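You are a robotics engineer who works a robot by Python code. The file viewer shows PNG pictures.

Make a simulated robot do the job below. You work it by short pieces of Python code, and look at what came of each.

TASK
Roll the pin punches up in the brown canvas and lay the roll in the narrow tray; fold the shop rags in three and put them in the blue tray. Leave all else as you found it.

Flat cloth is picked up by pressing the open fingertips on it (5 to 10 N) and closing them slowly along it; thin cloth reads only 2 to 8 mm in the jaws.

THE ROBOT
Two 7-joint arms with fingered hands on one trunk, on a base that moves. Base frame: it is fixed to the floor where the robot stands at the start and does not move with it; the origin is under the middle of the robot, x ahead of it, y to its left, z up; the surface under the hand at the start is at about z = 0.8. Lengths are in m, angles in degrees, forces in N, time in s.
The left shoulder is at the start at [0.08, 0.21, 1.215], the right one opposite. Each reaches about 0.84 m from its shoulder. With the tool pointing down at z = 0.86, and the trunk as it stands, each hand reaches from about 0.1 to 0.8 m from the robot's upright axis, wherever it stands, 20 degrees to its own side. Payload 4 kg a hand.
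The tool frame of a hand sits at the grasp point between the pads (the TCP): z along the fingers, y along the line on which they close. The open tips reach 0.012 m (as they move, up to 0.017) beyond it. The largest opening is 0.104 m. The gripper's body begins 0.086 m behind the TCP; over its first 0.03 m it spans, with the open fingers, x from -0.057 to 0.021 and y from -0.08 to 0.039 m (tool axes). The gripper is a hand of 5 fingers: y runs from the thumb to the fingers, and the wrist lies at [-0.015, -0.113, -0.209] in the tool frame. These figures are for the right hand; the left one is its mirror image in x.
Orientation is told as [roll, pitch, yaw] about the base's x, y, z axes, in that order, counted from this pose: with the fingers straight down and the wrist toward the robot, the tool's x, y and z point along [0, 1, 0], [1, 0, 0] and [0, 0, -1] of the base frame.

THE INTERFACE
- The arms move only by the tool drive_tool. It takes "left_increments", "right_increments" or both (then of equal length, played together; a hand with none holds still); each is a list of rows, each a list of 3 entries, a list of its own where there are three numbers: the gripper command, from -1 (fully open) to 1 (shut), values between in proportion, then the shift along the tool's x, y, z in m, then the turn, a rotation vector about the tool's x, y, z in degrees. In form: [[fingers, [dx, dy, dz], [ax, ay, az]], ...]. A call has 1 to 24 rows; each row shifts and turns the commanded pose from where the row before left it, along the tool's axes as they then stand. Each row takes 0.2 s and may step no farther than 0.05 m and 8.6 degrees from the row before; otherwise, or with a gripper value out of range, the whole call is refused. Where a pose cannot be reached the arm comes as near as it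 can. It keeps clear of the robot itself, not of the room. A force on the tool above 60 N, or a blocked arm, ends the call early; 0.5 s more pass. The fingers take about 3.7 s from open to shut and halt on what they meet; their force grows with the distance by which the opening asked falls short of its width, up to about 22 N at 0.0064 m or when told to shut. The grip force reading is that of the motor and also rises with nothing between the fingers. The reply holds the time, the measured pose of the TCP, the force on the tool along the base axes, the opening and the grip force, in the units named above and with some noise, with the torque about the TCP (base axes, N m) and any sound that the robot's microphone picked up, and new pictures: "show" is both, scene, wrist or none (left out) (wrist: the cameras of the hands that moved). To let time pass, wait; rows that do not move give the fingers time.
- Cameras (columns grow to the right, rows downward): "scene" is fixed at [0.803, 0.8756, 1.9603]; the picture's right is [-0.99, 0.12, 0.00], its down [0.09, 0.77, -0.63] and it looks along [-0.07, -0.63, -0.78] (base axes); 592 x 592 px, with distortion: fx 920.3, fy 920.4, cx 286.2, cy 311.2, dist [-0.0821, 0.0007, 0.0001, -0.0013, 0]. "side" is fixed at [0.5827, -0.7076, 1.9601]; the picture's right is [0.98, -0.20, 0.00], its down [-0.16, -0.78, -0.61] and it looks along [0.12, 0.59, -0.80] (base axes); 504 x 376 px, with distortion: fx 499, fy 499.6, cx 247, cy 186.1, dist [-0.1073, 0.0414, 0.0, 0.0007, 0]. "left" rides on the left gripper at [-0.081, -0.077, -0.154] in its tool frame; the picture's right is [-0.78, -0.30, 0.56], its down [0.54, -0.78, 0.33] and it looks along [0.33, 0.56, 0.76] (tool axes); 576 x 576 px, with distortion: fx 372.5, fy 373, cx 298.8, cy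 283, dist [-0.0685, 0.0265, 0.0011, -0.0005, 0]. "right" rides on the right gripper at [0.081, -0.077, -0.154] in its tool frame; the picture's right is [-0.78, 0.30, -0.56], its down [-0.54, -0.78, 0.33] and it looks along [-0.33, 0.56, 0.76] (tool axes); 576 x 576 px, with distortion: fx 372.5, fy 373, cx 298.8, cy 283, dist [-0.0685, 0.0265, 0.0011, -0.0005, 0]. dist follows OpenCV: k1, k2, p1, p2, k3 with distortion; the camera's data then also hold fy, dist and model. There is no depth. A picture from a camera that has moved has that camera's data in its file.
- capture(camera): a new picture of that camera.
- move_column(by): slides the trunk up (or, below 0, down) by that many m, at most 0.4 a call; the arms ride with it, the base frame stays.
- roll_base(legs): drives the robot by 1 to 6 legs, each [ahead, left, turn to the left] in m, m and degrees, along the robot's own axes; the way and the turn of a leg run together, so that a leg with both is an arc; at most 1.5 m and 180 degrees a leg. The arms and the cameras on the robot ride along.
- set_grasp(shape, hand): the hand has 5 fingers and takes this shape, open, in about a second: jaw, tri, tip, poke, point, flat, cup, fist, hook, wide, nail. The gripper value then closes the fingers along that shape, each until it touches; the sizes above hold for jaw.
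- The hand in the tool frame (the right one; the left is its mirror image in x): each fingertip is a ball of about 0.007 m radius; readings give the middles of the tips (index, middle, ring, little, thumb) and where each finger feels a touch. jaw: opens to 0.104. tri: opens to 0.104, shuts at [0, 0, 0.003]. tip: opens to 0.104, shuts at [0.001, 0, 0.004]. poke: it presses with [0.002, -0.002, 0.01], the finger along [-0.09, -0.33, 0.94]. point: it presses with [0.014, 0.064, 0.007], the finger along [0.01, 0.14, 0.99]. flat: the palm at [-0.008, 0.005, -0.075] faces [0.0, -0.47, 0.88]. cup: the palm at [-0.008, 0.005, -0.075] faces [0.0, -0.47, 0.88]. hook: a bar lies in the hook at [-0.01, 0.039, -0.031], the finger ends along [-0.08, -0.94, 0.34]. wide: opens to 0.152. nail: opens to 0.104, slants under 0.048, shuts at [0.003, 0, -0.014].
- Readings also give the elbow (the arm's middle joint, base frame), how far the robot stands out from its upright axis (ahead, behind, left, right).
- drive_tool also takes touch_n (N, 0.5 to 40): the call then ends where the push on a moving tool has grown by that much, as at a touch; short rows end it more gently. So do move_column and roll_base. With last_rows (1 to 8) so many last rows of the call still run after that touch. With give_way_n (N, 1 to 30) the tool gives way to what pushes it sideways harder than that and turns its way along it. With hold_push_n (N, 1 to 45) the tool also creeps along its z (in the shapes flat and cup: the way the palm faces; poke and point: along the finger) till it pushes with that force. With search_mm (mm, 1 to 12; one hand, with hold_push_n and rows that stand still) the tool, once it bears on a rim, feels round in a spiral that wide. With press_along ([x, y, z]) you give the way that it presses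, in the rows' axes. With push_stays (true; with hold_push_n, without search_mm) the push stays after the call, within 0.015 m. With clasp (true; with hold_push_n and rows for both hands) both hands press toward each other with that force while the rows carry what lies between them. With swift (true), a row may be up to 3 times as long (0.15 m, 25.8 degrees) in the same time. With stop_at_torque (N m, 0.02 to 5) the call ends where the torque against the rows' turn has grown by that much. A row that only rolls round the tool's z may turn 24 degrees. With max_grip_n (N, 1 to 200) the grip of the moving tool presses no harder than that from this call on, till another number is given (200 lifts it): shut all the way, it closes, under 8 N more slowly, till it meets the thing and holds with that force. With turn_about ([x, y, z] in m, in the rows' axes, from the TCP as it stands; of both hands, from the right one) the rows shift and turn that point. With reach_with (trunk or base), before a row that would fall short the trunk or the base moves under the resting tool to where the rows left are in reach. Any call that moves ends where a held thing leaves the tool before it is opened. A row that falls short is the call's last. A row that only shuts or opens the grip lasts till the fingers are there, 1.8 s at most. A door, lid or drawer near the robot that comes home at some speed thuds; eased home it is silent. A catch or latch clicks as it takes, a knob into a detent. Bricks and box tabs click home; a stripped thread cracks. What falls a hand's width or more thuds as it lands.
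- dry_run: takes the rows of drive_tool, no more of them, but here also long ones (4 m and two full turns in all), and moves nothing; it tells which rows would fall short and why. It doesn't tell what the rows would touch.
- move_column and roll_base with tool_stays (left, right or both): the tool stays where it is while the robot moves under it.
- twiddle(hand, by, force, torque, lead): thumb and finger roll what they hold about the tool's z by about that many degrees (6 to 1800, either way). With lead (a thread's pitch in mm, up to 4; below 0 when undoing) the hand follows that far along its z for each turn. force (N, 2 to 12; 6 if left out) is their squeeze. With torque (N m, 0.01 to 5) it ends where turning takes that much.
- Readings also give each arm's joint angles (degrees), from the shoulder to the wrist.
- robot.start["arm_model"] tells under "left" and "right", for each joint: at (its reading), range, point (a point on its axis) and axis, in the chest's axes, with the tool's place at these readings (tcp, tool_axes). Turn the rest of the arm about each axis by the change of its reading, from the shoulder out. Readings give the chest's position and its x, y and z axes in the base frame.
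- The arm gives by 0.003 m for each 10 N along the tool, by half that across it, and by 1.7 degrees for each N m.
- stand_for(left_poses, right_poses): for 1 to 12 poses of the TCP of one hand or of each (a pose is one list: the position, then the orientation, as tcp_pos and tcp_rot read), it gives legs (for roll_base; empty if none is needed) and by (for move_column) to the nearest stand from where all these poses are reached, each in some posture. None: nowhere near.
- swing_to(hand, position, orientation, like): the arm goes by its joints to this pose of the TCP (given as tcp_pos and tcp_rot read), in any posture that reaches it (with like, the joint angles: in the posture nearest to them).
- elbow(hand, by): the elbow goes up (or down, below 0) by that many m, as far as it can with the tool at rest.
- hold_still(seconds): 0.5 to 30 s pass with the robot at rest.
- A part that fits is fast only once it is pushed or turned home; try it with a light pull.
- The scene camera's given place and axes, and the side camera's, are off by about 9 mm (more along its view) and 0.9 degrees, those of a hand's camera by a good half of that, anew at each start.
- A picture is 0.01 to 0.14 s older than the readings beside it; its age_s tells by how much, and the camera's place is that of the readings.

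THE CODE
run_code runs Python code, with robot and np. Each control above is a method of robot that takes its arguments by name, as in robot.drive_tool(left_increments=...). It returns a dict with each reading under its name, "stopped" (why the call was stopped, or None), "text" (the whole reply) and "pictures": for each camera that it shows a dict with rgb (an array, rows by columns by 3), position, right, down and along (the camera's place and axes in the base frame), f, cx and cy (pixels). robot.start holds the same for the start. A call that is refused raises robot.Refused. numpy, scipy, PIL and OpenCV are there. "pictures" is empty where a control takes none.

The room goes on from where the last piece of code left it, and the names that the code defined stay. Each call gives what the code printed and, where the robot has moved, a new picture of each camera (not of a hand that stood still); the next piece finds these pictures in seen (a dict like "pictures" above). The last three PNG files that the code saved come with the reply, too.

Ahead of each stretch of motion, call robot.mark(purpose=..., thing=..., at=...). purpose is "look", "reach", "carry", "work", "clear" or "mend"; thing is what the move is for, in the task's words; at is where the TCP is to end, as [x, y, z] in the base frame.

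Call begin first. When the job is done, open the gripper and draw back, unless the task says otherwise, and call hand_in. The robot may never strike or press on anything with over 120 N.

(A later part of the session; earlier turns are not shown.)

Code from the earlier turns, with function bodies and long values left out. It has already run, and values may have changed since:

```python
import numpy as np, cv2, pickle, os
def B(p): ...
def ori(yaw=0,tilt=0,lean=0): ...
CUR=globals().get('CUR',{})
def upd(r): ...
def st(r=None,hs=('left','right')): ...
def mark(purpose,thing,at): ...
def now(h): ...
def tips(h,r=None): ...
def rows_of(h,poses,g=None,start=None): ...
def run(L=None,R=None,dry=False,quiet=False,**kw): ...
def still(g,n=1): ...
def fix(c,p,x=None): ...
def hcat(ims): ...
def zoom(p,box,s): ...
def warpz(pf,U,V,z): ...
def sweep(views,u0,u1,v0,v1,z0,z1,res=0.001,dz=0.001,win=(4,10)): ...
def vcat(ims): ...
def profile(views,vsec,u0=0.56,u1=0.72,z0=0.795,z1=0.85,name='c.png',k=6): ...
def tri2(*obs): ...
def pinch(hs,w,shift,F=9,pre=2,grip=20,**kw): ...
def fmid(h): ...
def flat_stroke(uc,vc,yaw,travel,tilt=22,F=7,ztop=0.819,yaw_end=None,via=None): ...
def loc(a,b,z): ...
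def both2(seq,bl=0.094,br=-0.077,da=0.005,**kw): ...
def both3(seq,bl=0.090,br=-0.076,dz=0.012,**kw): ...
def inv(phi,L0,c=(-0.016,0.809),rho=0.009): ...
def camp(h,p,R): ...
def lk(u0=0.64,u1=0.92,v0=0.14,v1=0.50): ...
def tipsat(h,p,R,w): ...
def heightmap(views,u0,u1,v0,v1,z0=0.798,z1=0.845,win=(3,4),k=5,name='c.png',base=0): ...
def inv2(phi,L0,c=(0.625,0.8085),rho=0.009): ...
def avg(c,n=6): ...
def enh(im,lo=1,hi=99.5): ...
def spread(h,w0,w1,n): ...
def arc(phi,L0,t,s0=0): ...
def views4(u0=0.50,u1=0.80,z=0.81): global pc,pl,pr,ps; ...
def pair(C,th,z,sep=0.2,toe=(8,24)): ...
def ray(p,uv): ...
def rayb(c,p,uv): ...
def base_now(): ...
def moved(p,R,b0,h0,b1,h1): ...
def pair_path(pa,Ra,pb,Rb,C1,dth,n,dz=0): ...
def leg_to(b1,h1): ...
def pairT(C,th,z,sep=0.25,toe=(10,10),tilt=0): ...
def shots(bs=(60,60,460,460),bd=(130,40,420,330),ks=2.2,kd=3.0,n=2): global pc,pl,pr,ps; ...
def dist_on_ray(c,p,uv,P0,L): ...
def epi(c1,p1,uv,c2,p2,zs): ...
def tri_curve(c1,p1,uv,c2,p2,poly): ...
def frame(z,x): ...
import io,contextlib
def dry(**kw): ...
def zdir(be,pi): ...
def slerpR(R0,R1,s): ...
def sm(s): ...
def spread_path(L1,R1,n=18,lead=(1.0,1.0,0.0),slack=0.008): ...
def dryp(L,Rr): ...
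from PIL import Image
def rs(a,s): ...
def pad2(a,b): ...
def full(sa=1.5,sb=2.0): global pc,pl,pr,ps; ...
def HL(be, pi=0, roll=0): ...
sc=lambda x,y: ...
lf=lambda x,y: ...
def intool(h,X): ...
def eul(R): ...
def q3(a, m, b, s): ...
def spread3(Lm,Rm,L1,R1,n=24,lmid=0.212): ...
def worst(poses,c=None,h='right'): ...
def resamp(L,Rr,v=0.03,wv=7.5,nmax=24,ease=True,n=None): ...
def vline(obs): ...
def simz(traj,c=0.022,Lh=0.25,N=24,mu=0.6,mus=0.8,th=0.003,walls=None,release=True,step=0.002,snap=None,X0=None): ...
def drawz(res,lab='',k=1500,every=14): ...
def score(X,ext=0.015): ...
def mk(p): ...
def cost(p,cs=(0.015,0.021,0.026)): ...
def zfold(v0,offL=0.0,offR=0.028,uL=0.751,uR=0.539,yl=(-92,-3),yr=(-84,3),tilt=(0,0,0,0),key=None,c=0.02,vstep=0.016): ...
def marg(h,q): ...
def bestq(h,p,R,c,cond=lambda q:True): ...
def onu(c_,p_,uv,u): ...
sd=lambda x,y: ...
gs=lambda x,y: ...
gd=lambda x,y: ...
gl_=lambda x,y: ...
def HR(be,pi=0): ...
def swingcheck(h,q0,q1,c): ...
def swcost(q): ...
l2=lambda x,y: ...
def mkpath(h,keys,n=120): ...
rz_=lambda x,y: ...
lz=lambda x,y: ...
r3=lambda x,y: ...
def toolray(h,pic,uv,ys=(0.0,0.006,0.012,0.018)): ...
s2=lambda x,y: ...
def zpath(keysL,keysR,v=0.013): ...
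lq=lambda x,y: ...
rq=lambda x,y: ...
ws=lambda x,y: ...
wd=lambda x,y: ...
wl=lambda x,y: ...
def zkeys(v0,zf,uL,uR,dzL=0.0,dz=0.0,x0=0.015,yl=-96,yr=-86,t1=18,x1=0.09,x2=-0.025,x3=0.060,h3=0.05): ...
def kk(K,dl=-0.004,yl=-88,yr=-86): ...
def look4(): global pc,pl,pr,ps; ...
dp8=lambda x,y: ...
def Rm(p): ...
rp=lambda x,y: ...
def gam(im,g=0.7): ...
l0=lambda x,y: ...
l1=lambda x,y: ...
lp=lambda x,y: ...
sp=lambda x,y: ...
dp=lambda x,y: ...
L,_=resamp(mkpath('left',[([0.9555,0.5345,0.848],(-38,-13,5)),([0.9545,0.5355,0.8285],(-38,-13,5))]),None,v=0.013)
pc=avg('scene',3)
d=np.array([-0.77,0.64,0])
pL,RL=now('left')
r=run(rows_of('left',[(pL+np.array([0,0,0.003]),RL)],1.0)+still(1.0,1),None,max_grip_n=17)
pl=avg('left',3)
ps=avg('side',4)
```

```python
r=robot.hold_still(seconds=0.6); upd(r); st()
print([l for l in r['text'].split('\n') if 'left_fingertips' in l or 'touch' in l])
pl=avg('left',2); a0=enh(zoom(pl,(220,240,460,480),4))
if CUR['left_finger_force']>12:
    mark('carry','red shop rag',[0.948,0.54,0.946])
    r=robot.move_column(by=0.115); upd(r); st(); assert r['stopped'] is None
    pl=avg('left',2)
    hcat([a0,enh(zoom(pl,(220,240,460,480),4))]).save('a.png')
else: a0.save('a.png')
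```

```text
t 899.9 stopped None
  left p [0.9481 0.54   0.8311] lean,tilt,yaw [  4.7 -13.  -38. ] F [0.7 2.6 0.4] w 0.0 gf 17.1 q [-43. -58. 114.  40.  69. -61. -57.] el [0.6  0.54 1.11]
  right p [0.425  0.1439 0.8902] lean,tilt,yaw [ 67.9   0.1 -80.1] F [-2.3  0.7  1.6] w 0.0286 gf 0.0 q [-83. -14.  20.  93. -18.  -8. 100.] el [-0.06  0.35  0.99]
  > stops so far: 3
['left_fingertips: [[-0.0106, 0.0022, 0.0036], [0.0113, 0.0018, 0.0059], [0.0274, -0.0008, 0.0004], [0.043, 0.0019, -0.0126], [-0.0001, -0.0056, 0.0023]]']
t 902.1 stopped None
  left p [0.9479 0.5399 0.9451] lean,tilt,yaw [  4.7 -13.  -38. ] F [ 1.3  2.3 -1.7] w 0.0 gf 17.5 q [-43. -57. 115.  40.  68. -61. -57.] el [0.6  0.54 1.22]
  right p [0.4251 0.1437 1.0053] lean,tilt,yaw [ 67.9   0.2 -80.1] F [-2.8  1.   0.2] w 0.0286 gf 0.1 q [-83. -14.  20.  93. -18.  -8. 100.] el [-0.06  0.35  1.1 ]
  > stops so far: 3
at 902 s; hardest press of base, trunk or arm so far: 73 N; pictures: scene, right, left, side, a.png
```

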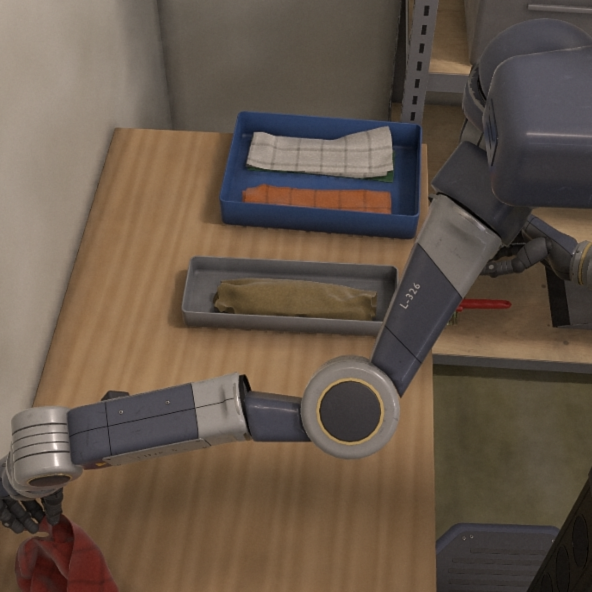

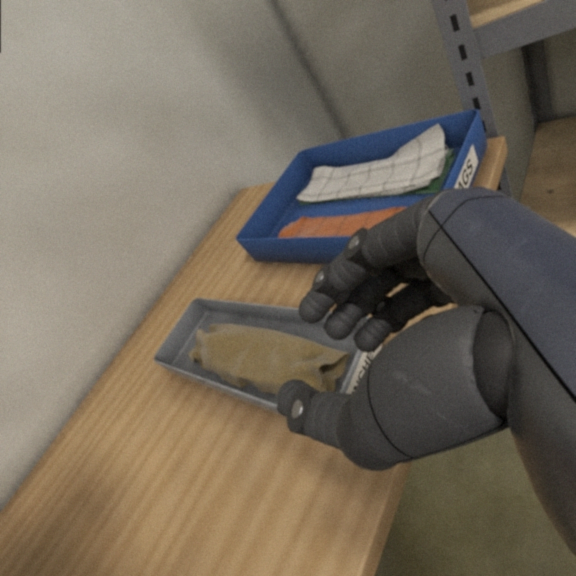

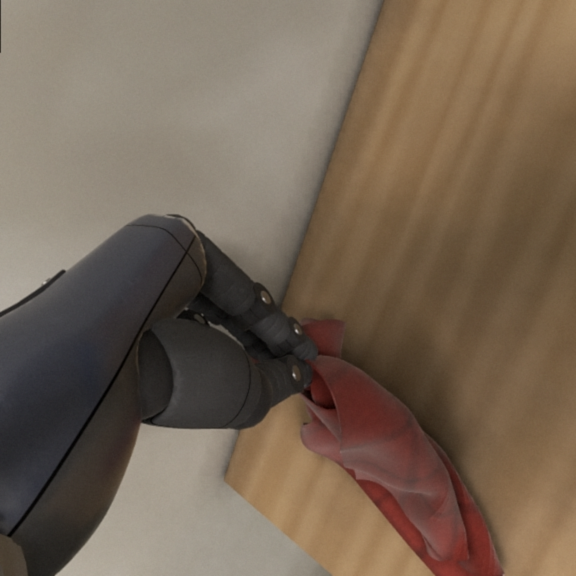

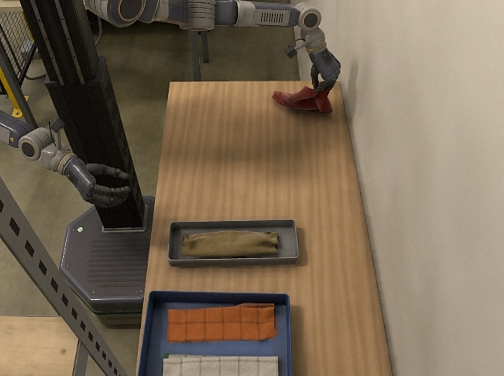

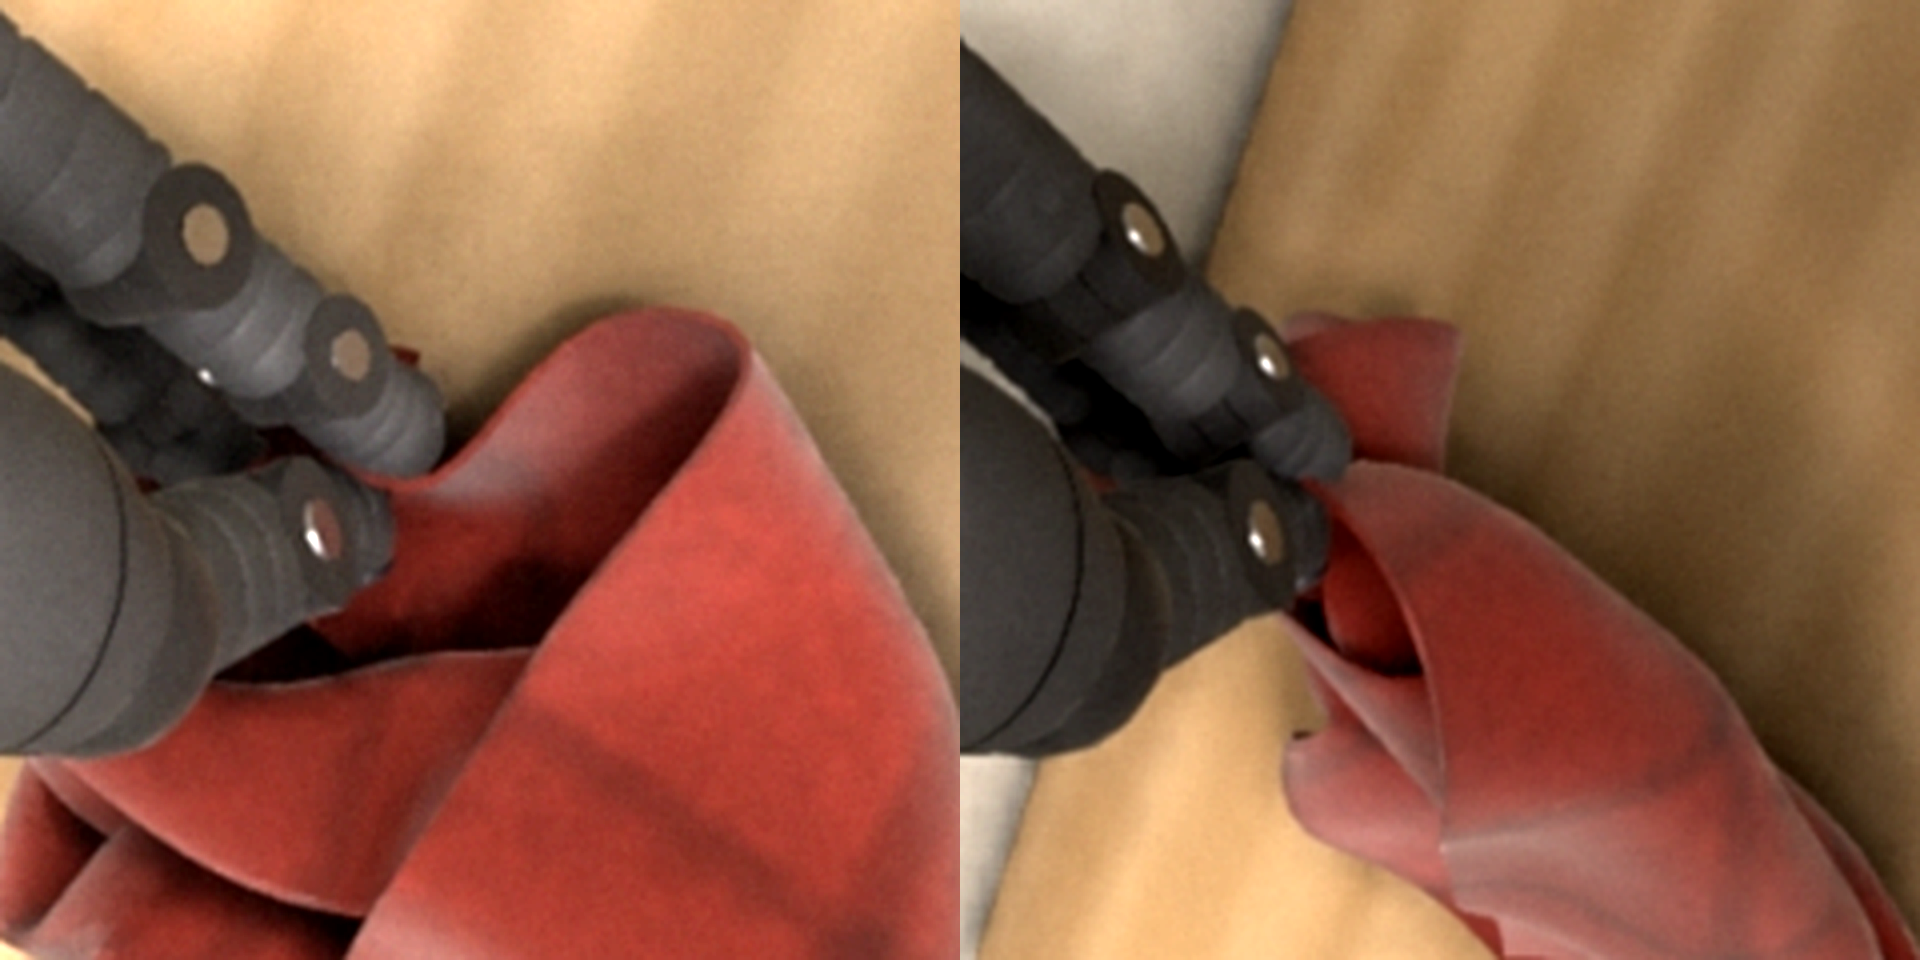

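```python
keys=[([0.915,0.53,1.08],(-45,0,6)),([0.84,0.47,1.21],(-65,22,10)),([0.73,0.31,1.24],(-100,42,17)),([0.605,0.14,1.23],(-152,55,25))]
Lp=mkpath('left',keys,n=120)
L,_=resamp(Lp,None,v=0.036,wv=8.0)
f=io.StringIO()
with contextlib.redirect_stdout(f): r=run(rows_of('left',L),None,dry=True)
print(r['text'][:200])
if 'every row' in r['text']:
    mark('carry','red shop rag',keys[-1][0])
    r=run(rows_of('left',L),None); assert r['stopped'] is None
    r=robot.hold_still(seconds=1.5); upd(r)
    full()
```

```text
rows 22 load 0.95
every row is in reach
left fingertips at the last pose, as now bent (base frame): [[0.614, 0.026, 1.229], [0.624, 0.015, 1.232], [0.638, 0.005, 1.236], [0.653, 0.001, 1.248], [0.624, 0.023, 1.225]]
t 907.2 stopped None
  left p [0.6056 0.1383 1.2292] lean,tilt,yaw [  25.    55.  -151.7] F [ 2.9  0.8 -2.5] w 0.0 gf 16.9 q [-43. -34. 107. 101. 131. -96. -85.] el [0.54 0.48 1.14]
  > stops so far: 3
at 911 s; hardest press of base, trunk or arm so far: 73 N; pictures: scene, left, side, a.png, b.png
```

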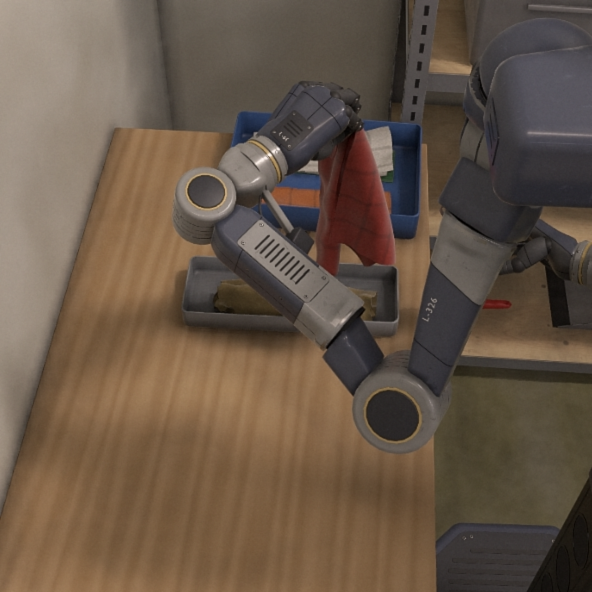

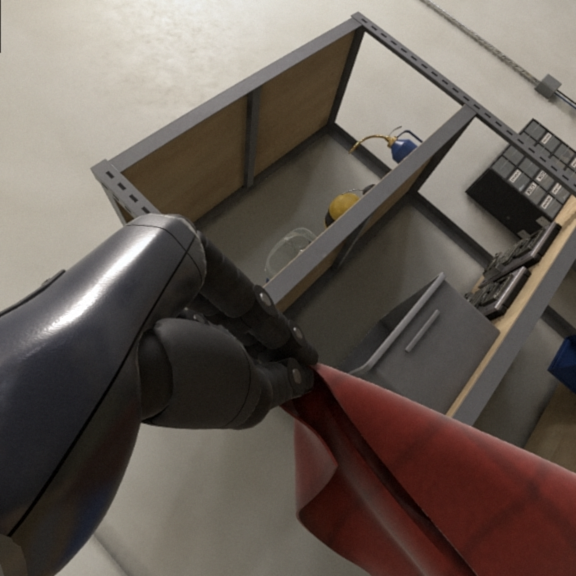

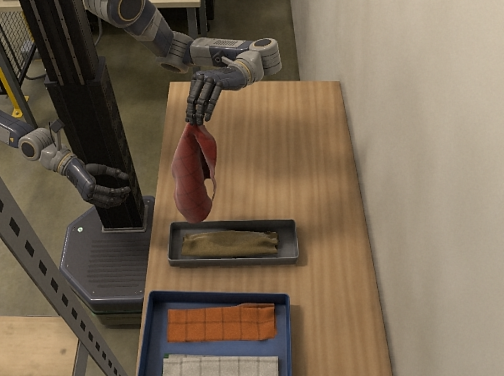

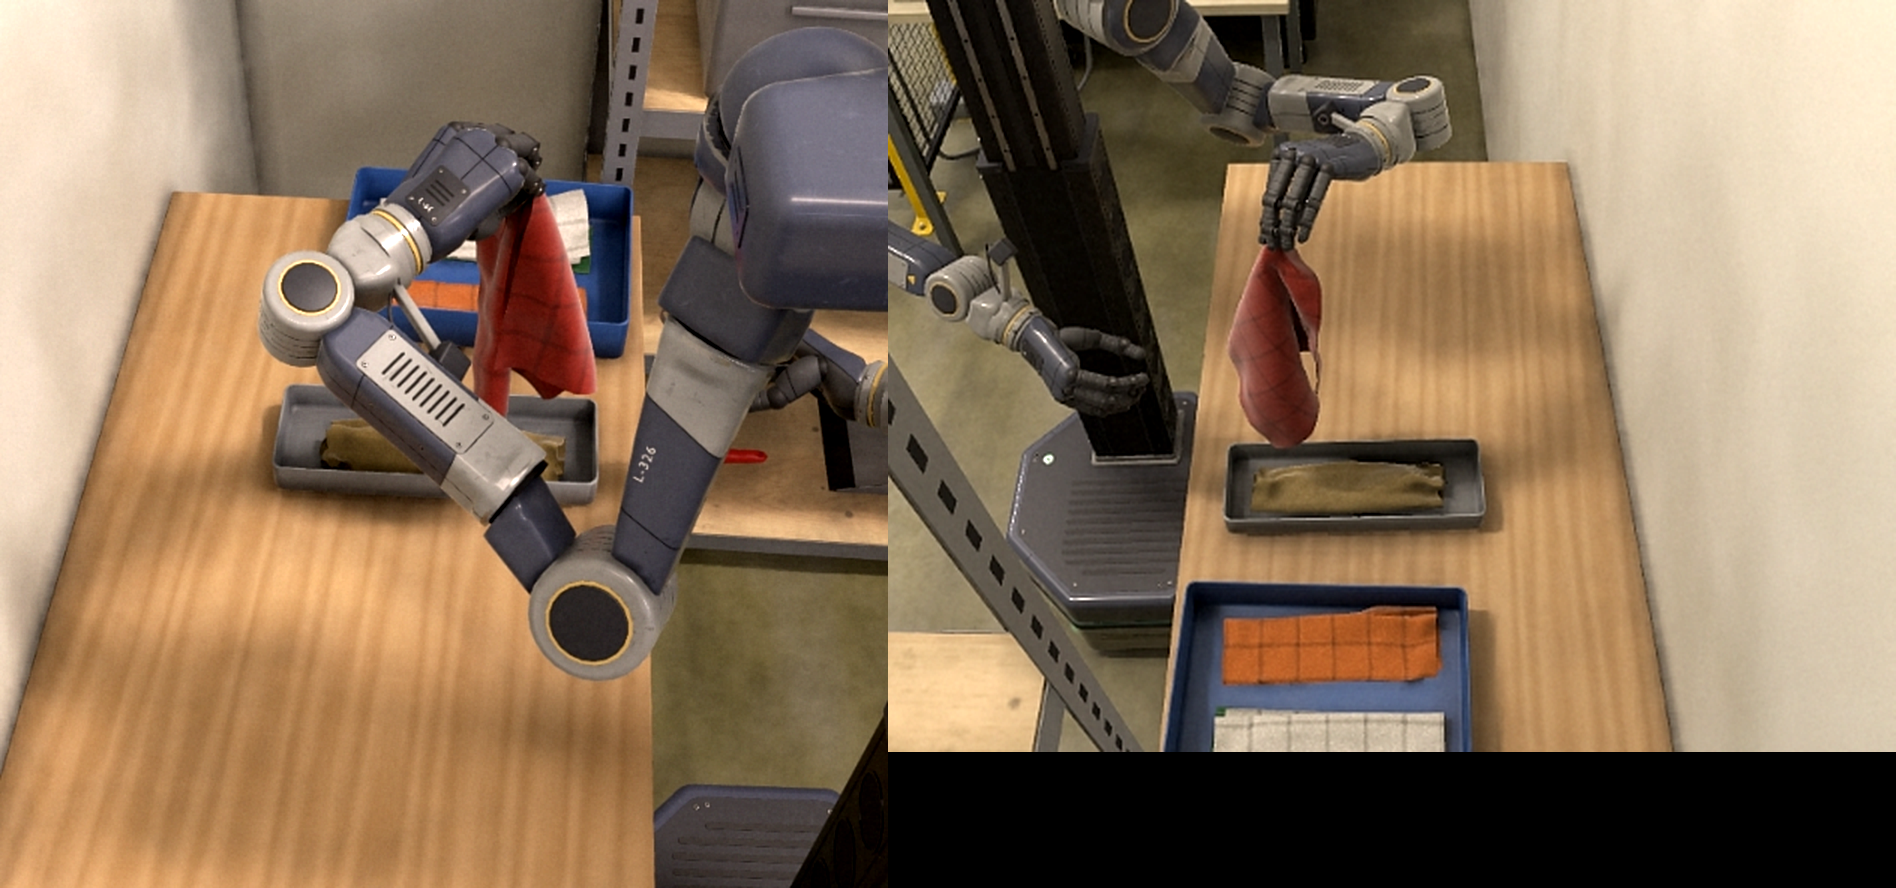

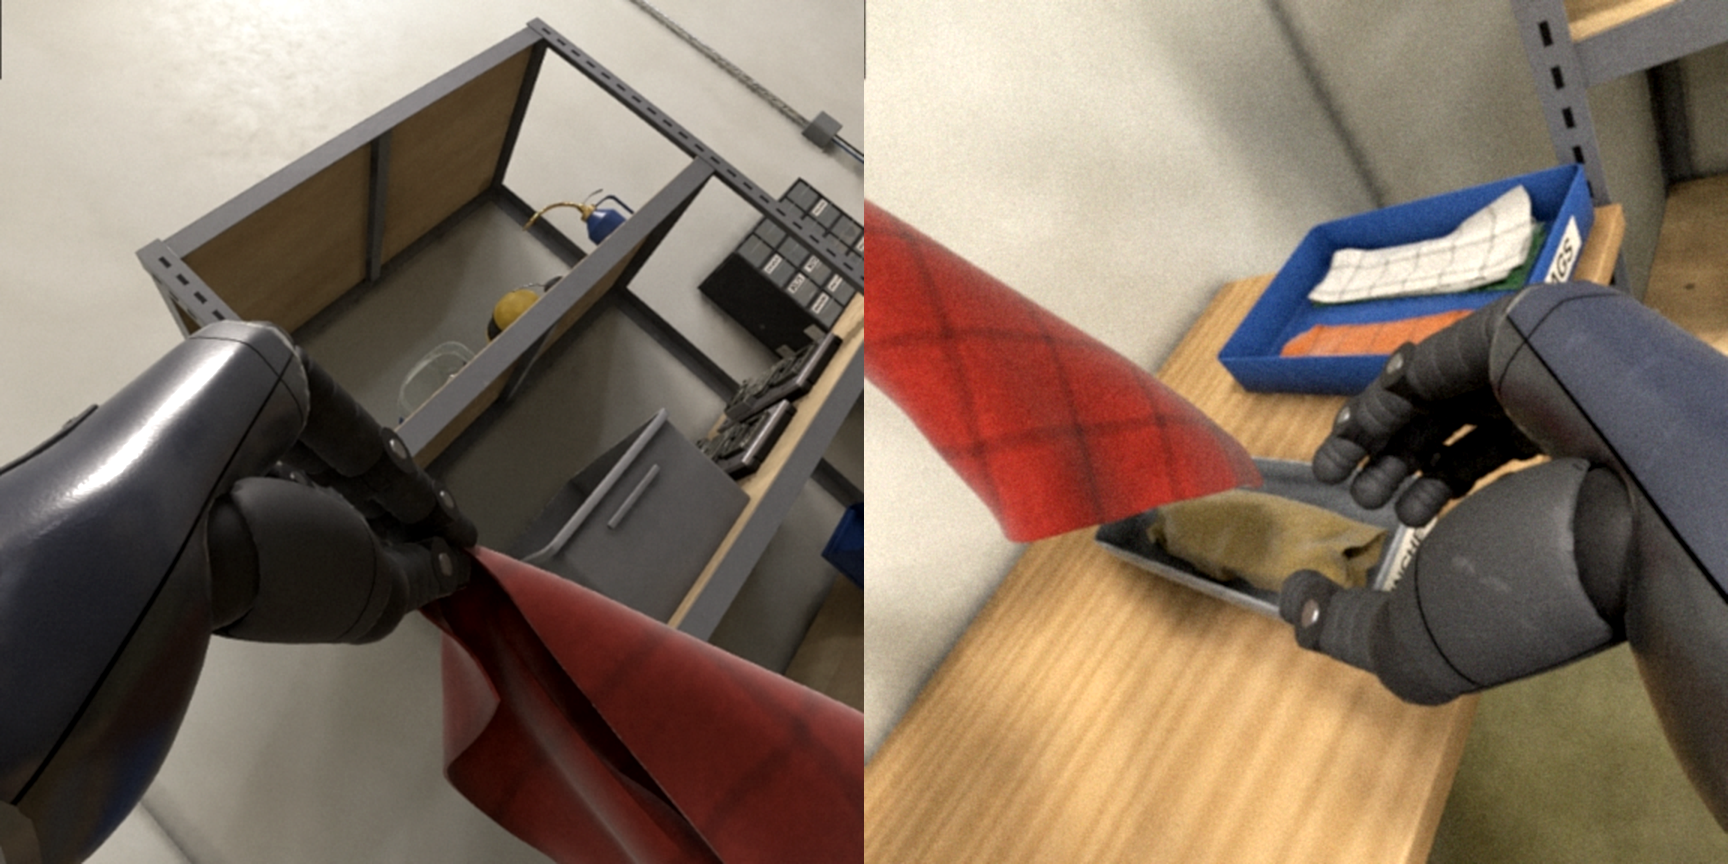

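```python
pl=avg('left',3); pr=avg('right',3); pc=avg('scene',4); ps=avg('side',4)
def gm(im,g=0.6): return Image.fromarray(((np.asarray(im).astype(float)/255)**g*255).astype(np.uint8))
enh(gm(zoom(pc,(295,110,415,310),7))).save('a.png'); enh(gm(zoom(ps,(155,110,235,235),11))).save('b.png'); enh(gm(zoom(pl,(260,340,576,576),4))).save('c.png')
```

```text
at 913 s; hardest press of base, trunk or arm so far: 73 N; pictures: a.png, b.png, c.png
```

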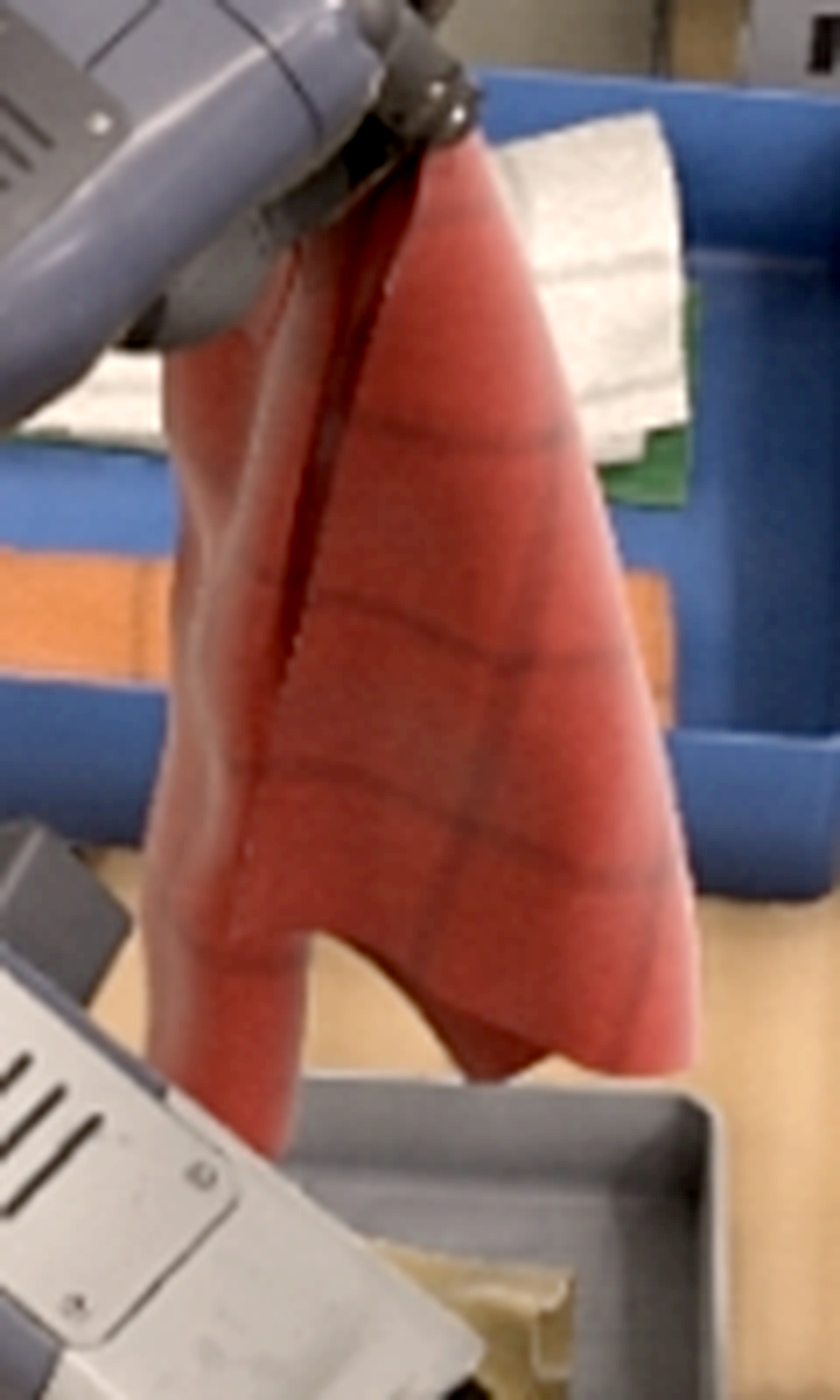

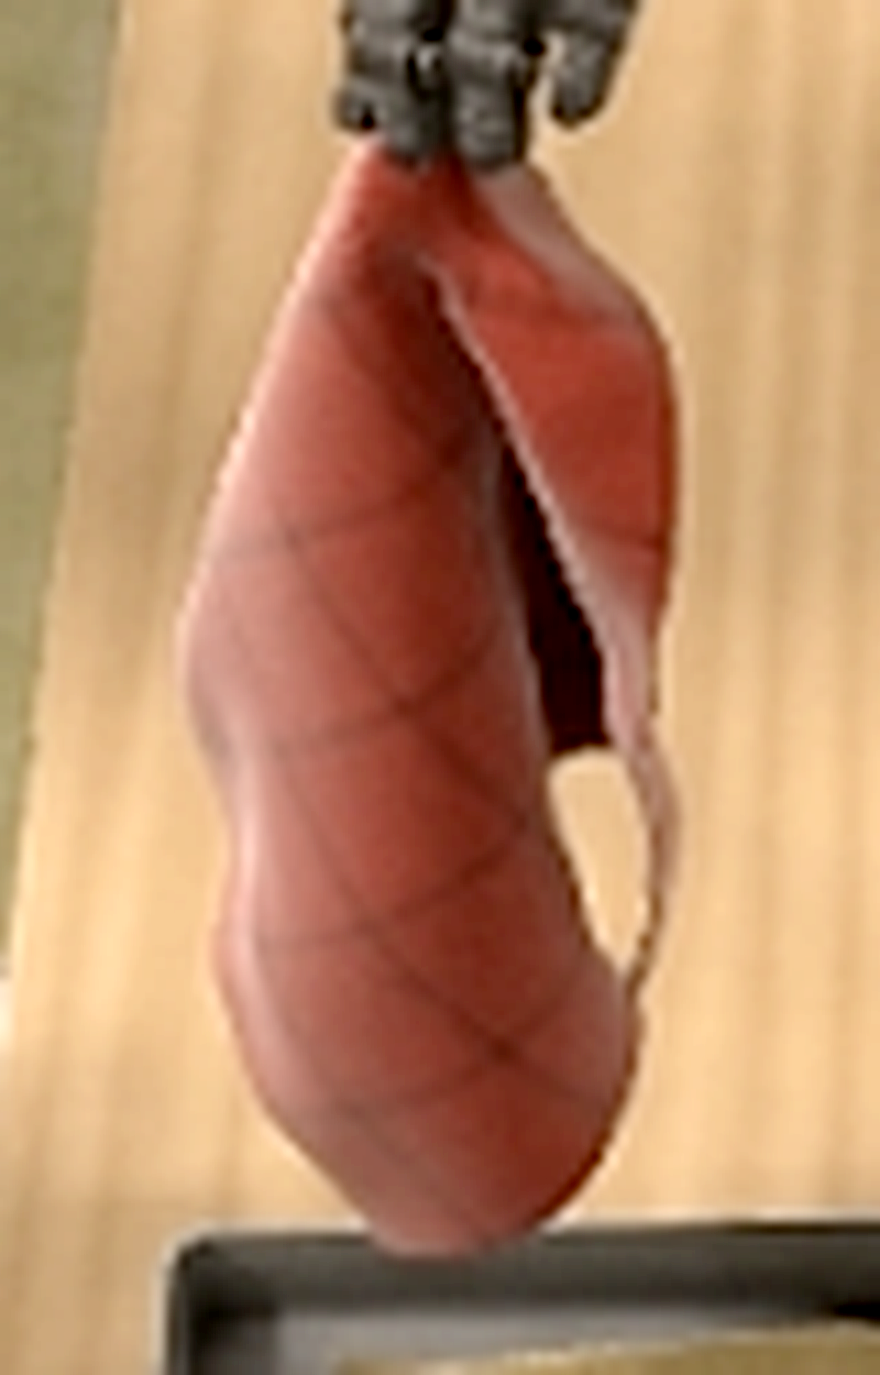

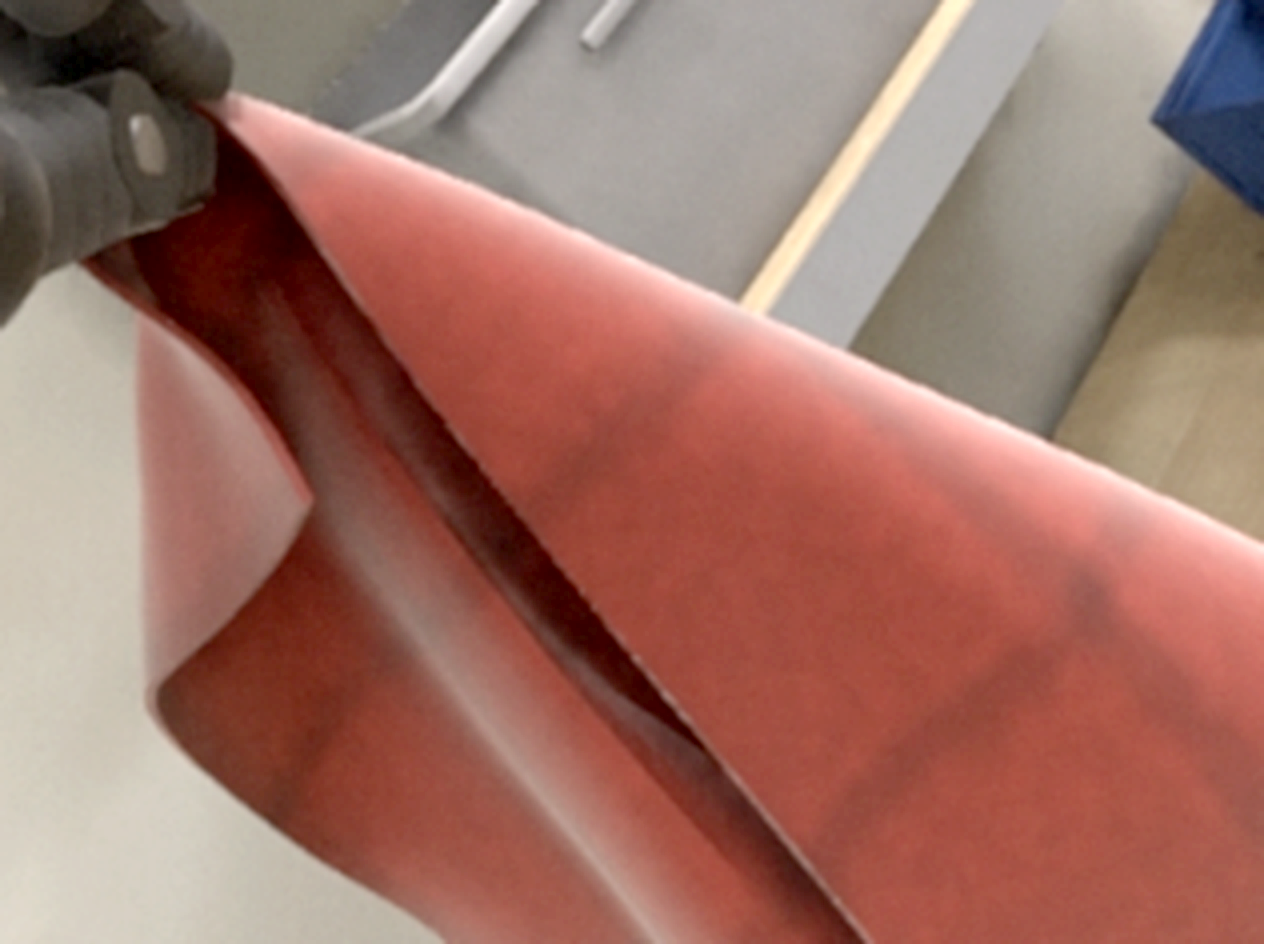

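```python
lp=lambda x,y:(260+x/4,340+y/4); sp=lambda x,y:(295+x/7,110+y/7); dp=lambda x,y:(155+x/11,110+y/11)
pL,RL=now('left'); Hh={}
for k_,o in dict(E2=[('left',pl,lp(522,512)),('scene',pc,sp(352,415))],E3=[('left',pl,lp(805,860)),('scene',pc,sp(308,597))],X31=[('left',pl,lp(1088,600)),('scene',pc,sp(510,662))]).items():
    X,e=tri2(*o); Hh[k_]=X; print(k_,X.round(4),e,(X-pL).round(3))
def chain(c,pic,uv,X0,d):
    o=np.array(B(fix(c,pic)['position'])); _,dd=rayb(c,pic,uv); b=dd@(X0-o); q=b*b-((X0-o)@(X0-o)-d*d)
    return [o+dd*(b+s*np.sqrt(max(q,0))) for s in (-1,1)]
E4=chain('scene',pc,sp(255,770),Hh['E3'],0.0445); print('E4',np.round(E4,3))
K1=chain('scene',pc,sp(230,935),E4[1],0.0445); print('K1',np.round(K1,3))
X41=chain('scene',pc,sp(462,822),Hh['X31'],0.0445); print('X41',np.round(X41,3))
X51=chain('scene',pc,sp(415,985),X41[1],0.0445); print('X51',np.round(X51,3))
print('K0',[np.round(x,4) for x in tri_curve('left',pl,lp(310,500),'scene',pc,[sp(300,245),sp(265,345),sp(240,400)])])
print('E0 fold',[np.round(x,4) for x in tri_curve('left',pl,lp(150,700),'side',ps,[dp(620,290),dp(672,380),dp(672,520)])],[np.round(x,4) for x in tri_curve('left',pl,lp(440,940),'side',ps,[dp(672,380),dp(672,520),dp(655,700)])])
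```

```text
E2 [0.6133 0.1493 1.1648] [0.0003, 0.0003] [ 0.007  0.011 -0.065]
E3 [0.6193 0.1515 1.1206] [0.0003, 0.0003] [ 0.013  0.014 -0.109]
X31 [0.5806 0.1626 1.1159] [0.0008, 0.0008] [-0.025  0.025 -0.113]
E4 [[0.627 0.195 1.119]
 [0.627 0.155 1.077]]
K1 [[0.63  0.199 1.078]
 [0.63  0.157 1.033]]
X41 [[0.59  0.206 1.119]
 [0.587 0.161 1.072]]
X51 [[0.595 0.205 1.073]
 [0.594 0.164 1.028]]
K0 [np.float64(0.0), array([0.6297, 0.1554, 1.1854])]
E0 fold [np.float64(0.0002), array([0.6553, 0.1158, 1.1755])] [np.float64(0.0004), array([0.6511, 0.0806, 1.1144])]
at 913 s; hardest press of base, trunk or arm so far: 73 N; pictures: none, as the robot has not moved
```

```python
import time,inspect
st(); full()
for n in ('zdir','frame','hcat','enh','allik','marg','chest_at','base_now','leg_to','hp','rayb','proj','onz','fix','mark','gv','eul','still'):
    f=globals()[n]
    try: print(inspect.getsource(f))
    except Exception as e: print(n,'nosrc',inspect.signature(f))
print(ori(0,0,0).round(2)); print(ori(0,30,0).round(2)); print(ori(0,0,30).round(2)); print(ori(30,0,0).round(2))
print(now('left')[1].round(2))
```

```text
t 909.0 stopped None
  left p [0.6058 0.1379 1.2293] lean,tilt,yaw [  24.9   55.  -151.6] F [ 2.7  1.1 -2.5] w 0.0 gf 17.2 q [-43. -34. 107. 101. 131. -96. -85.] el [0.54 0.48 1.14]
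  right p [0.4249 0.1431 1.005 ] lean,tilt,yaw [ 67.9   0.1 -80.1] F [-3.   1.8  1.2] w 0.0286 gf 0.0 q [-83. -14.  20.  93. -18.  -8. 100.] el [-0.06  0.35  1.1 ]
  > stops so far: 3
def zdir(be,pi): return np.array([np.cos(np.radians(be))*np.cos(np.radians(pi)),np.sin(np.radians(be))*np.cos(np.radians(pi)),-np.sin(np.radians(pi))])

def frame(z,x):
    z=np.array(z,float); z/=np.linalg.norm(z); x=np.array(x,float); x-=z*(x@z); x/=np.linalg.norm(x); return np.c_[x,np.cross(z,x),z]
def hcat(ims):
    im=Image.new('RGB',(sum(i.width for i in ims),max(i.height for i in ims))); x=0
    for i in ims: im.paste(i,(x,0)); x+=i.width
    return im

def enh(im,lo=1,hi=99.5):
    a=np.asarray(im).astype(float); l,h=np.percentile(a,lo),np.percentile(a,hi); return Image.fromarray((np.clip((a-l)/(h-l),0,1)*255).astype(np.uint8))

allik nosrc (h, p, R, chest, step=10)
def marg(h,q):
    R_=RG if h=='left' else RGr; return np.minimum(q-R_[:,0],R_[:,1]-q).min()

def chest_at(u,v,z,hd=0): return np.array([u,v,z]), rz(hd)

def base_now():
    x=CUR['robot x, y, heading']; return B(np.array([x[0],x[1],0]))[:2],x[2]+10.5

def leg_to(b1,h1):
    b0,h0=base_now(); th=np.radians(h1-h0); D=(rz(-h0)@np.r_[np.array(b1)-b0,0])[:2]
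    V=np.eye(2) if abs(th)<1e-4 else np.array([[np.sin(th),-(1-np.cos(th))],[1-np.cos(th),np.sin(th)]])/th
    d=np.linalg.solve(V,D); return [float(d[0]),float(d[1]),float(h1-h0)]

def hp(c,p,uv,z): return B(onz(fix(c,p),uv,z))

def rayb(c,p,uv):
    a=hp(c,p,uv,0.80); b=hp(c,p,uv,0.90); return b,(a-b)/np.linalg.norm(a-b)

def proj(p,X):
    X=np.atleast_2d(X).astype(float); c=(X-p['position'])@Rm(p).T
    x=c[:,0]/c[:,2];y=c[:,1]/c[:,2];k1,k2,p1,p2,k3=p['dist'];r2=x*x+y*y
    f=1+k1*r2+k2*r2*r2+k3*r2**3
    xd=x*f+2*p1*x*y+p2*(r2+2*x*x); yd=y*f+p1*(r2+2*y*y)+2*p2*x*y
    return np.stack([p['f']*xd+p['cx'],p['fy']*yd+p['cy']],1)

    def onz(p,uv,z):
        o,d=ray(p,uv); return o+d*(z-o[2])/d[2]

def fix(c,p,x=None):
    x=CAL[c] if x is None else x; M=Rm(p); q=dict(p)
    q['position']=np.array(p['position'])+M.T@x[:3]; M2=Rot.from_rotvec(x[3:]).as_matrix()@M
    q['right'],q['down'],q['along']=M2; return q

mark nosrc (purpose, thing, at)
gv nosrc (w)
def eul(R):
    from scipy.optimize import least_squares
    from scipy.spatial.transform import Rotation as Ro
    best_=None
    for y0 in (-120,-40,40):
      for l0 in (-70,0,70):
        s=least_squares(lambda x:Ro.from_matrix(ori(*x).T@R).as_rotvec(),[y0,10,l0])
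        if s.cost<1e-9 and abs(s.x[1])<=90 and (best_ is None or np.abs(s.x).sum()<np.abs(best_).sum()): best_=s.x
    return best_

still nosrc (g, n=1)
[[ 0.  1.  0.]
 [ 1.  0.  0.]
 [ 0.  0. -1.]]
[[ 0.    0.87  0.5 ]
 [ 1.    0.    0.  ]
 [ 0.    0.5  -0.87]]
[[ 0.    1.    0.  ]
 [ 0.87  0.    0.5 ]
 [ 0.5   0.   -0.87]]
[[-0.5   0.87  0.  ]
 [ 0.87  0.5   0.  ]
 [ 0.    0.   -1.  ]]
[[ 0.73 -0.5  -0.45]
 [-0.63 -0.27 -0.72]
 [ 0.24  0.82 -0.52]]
at 913 s; hardest press of base, trunk or arm so far: 73 N; pictures: a.png, b.png
```

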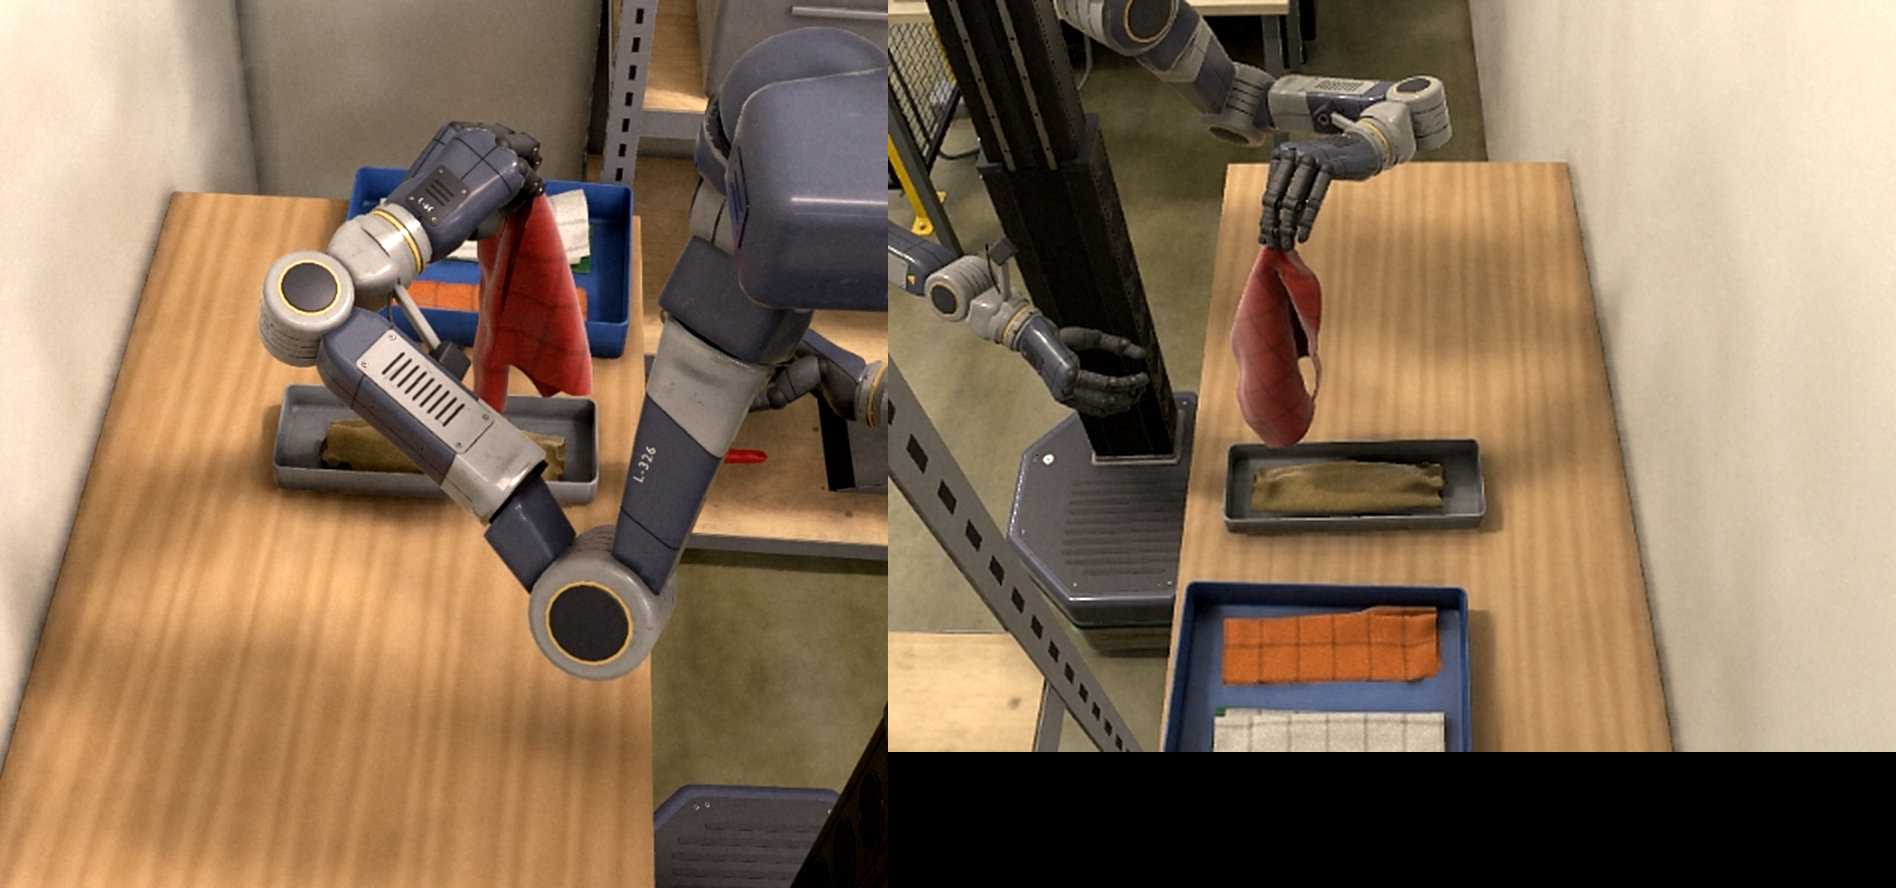

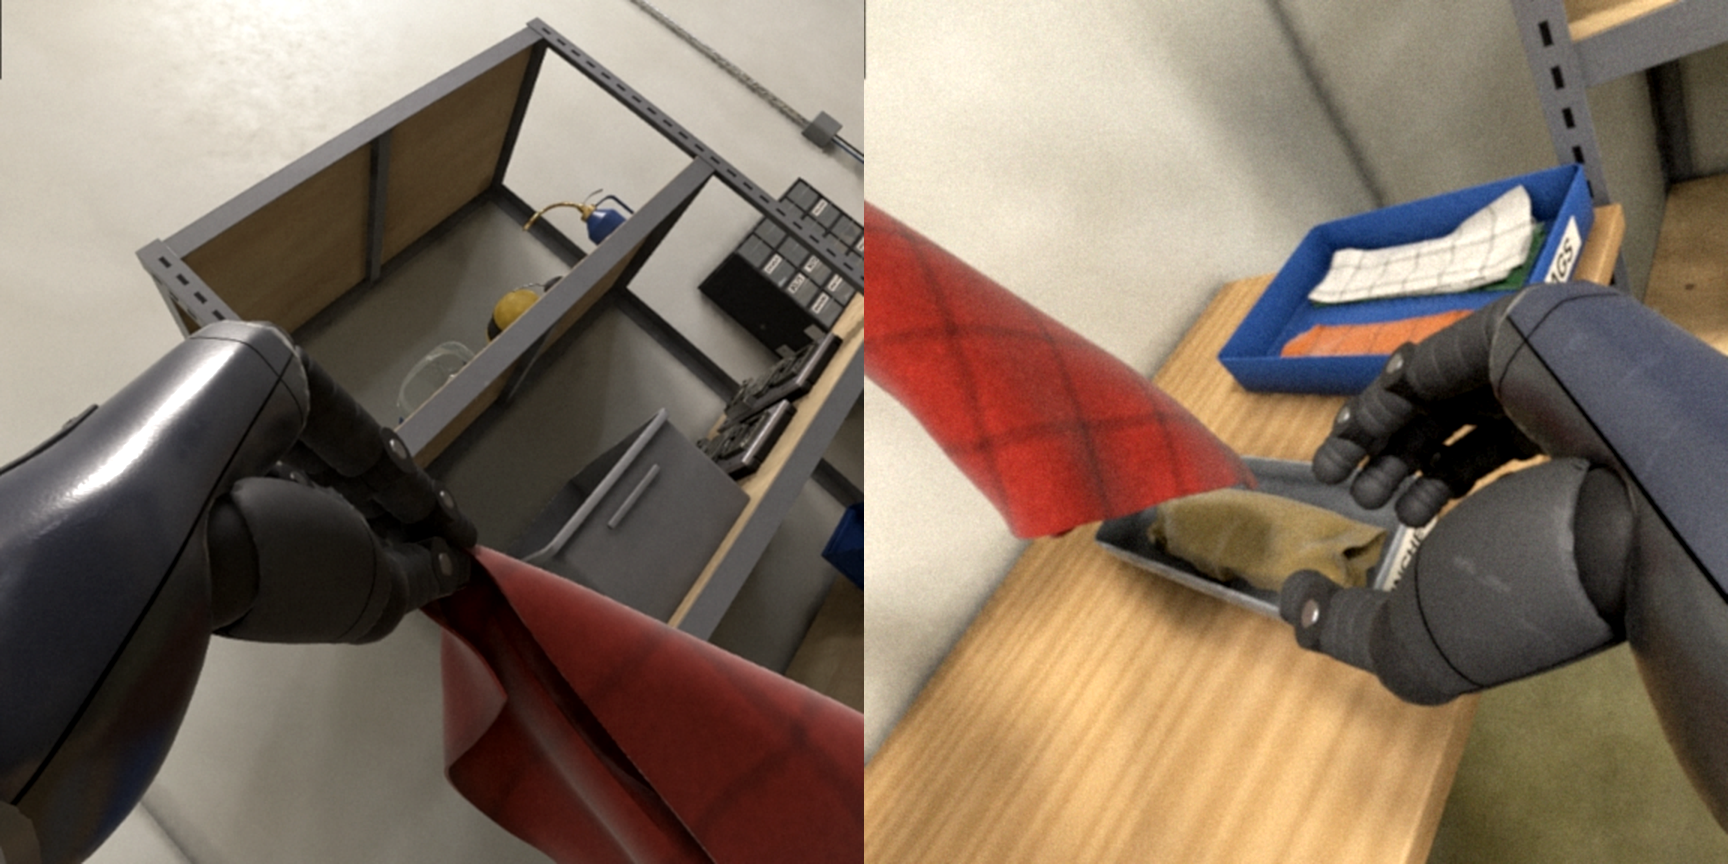

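```python
pc=avg('scene',3); ps=avg('side',3)
hcat([enh(zoom(pc,(295,115,415,290),6)),enh(zoom(ps,(155,110,235,235),8.4))]).save('a.png')
pl=avg('left',3); pr=avg('right',3)
def gam(im,g=0.6):
    a=np.asarray(im).astype(float)/255; return Image.fromarray((a**g*255).astype(np.uint8))
hcat([gam(enh(zoom(pl,(270,340,576,576),3.2))),gam(enh(zoom(pr,(0,110,300,380),2.8)))]).save('b.png')
```

```text
at 913 s; hardest press of base, trunk or arm so far: 73 N; pictures: a.png, b.png
```

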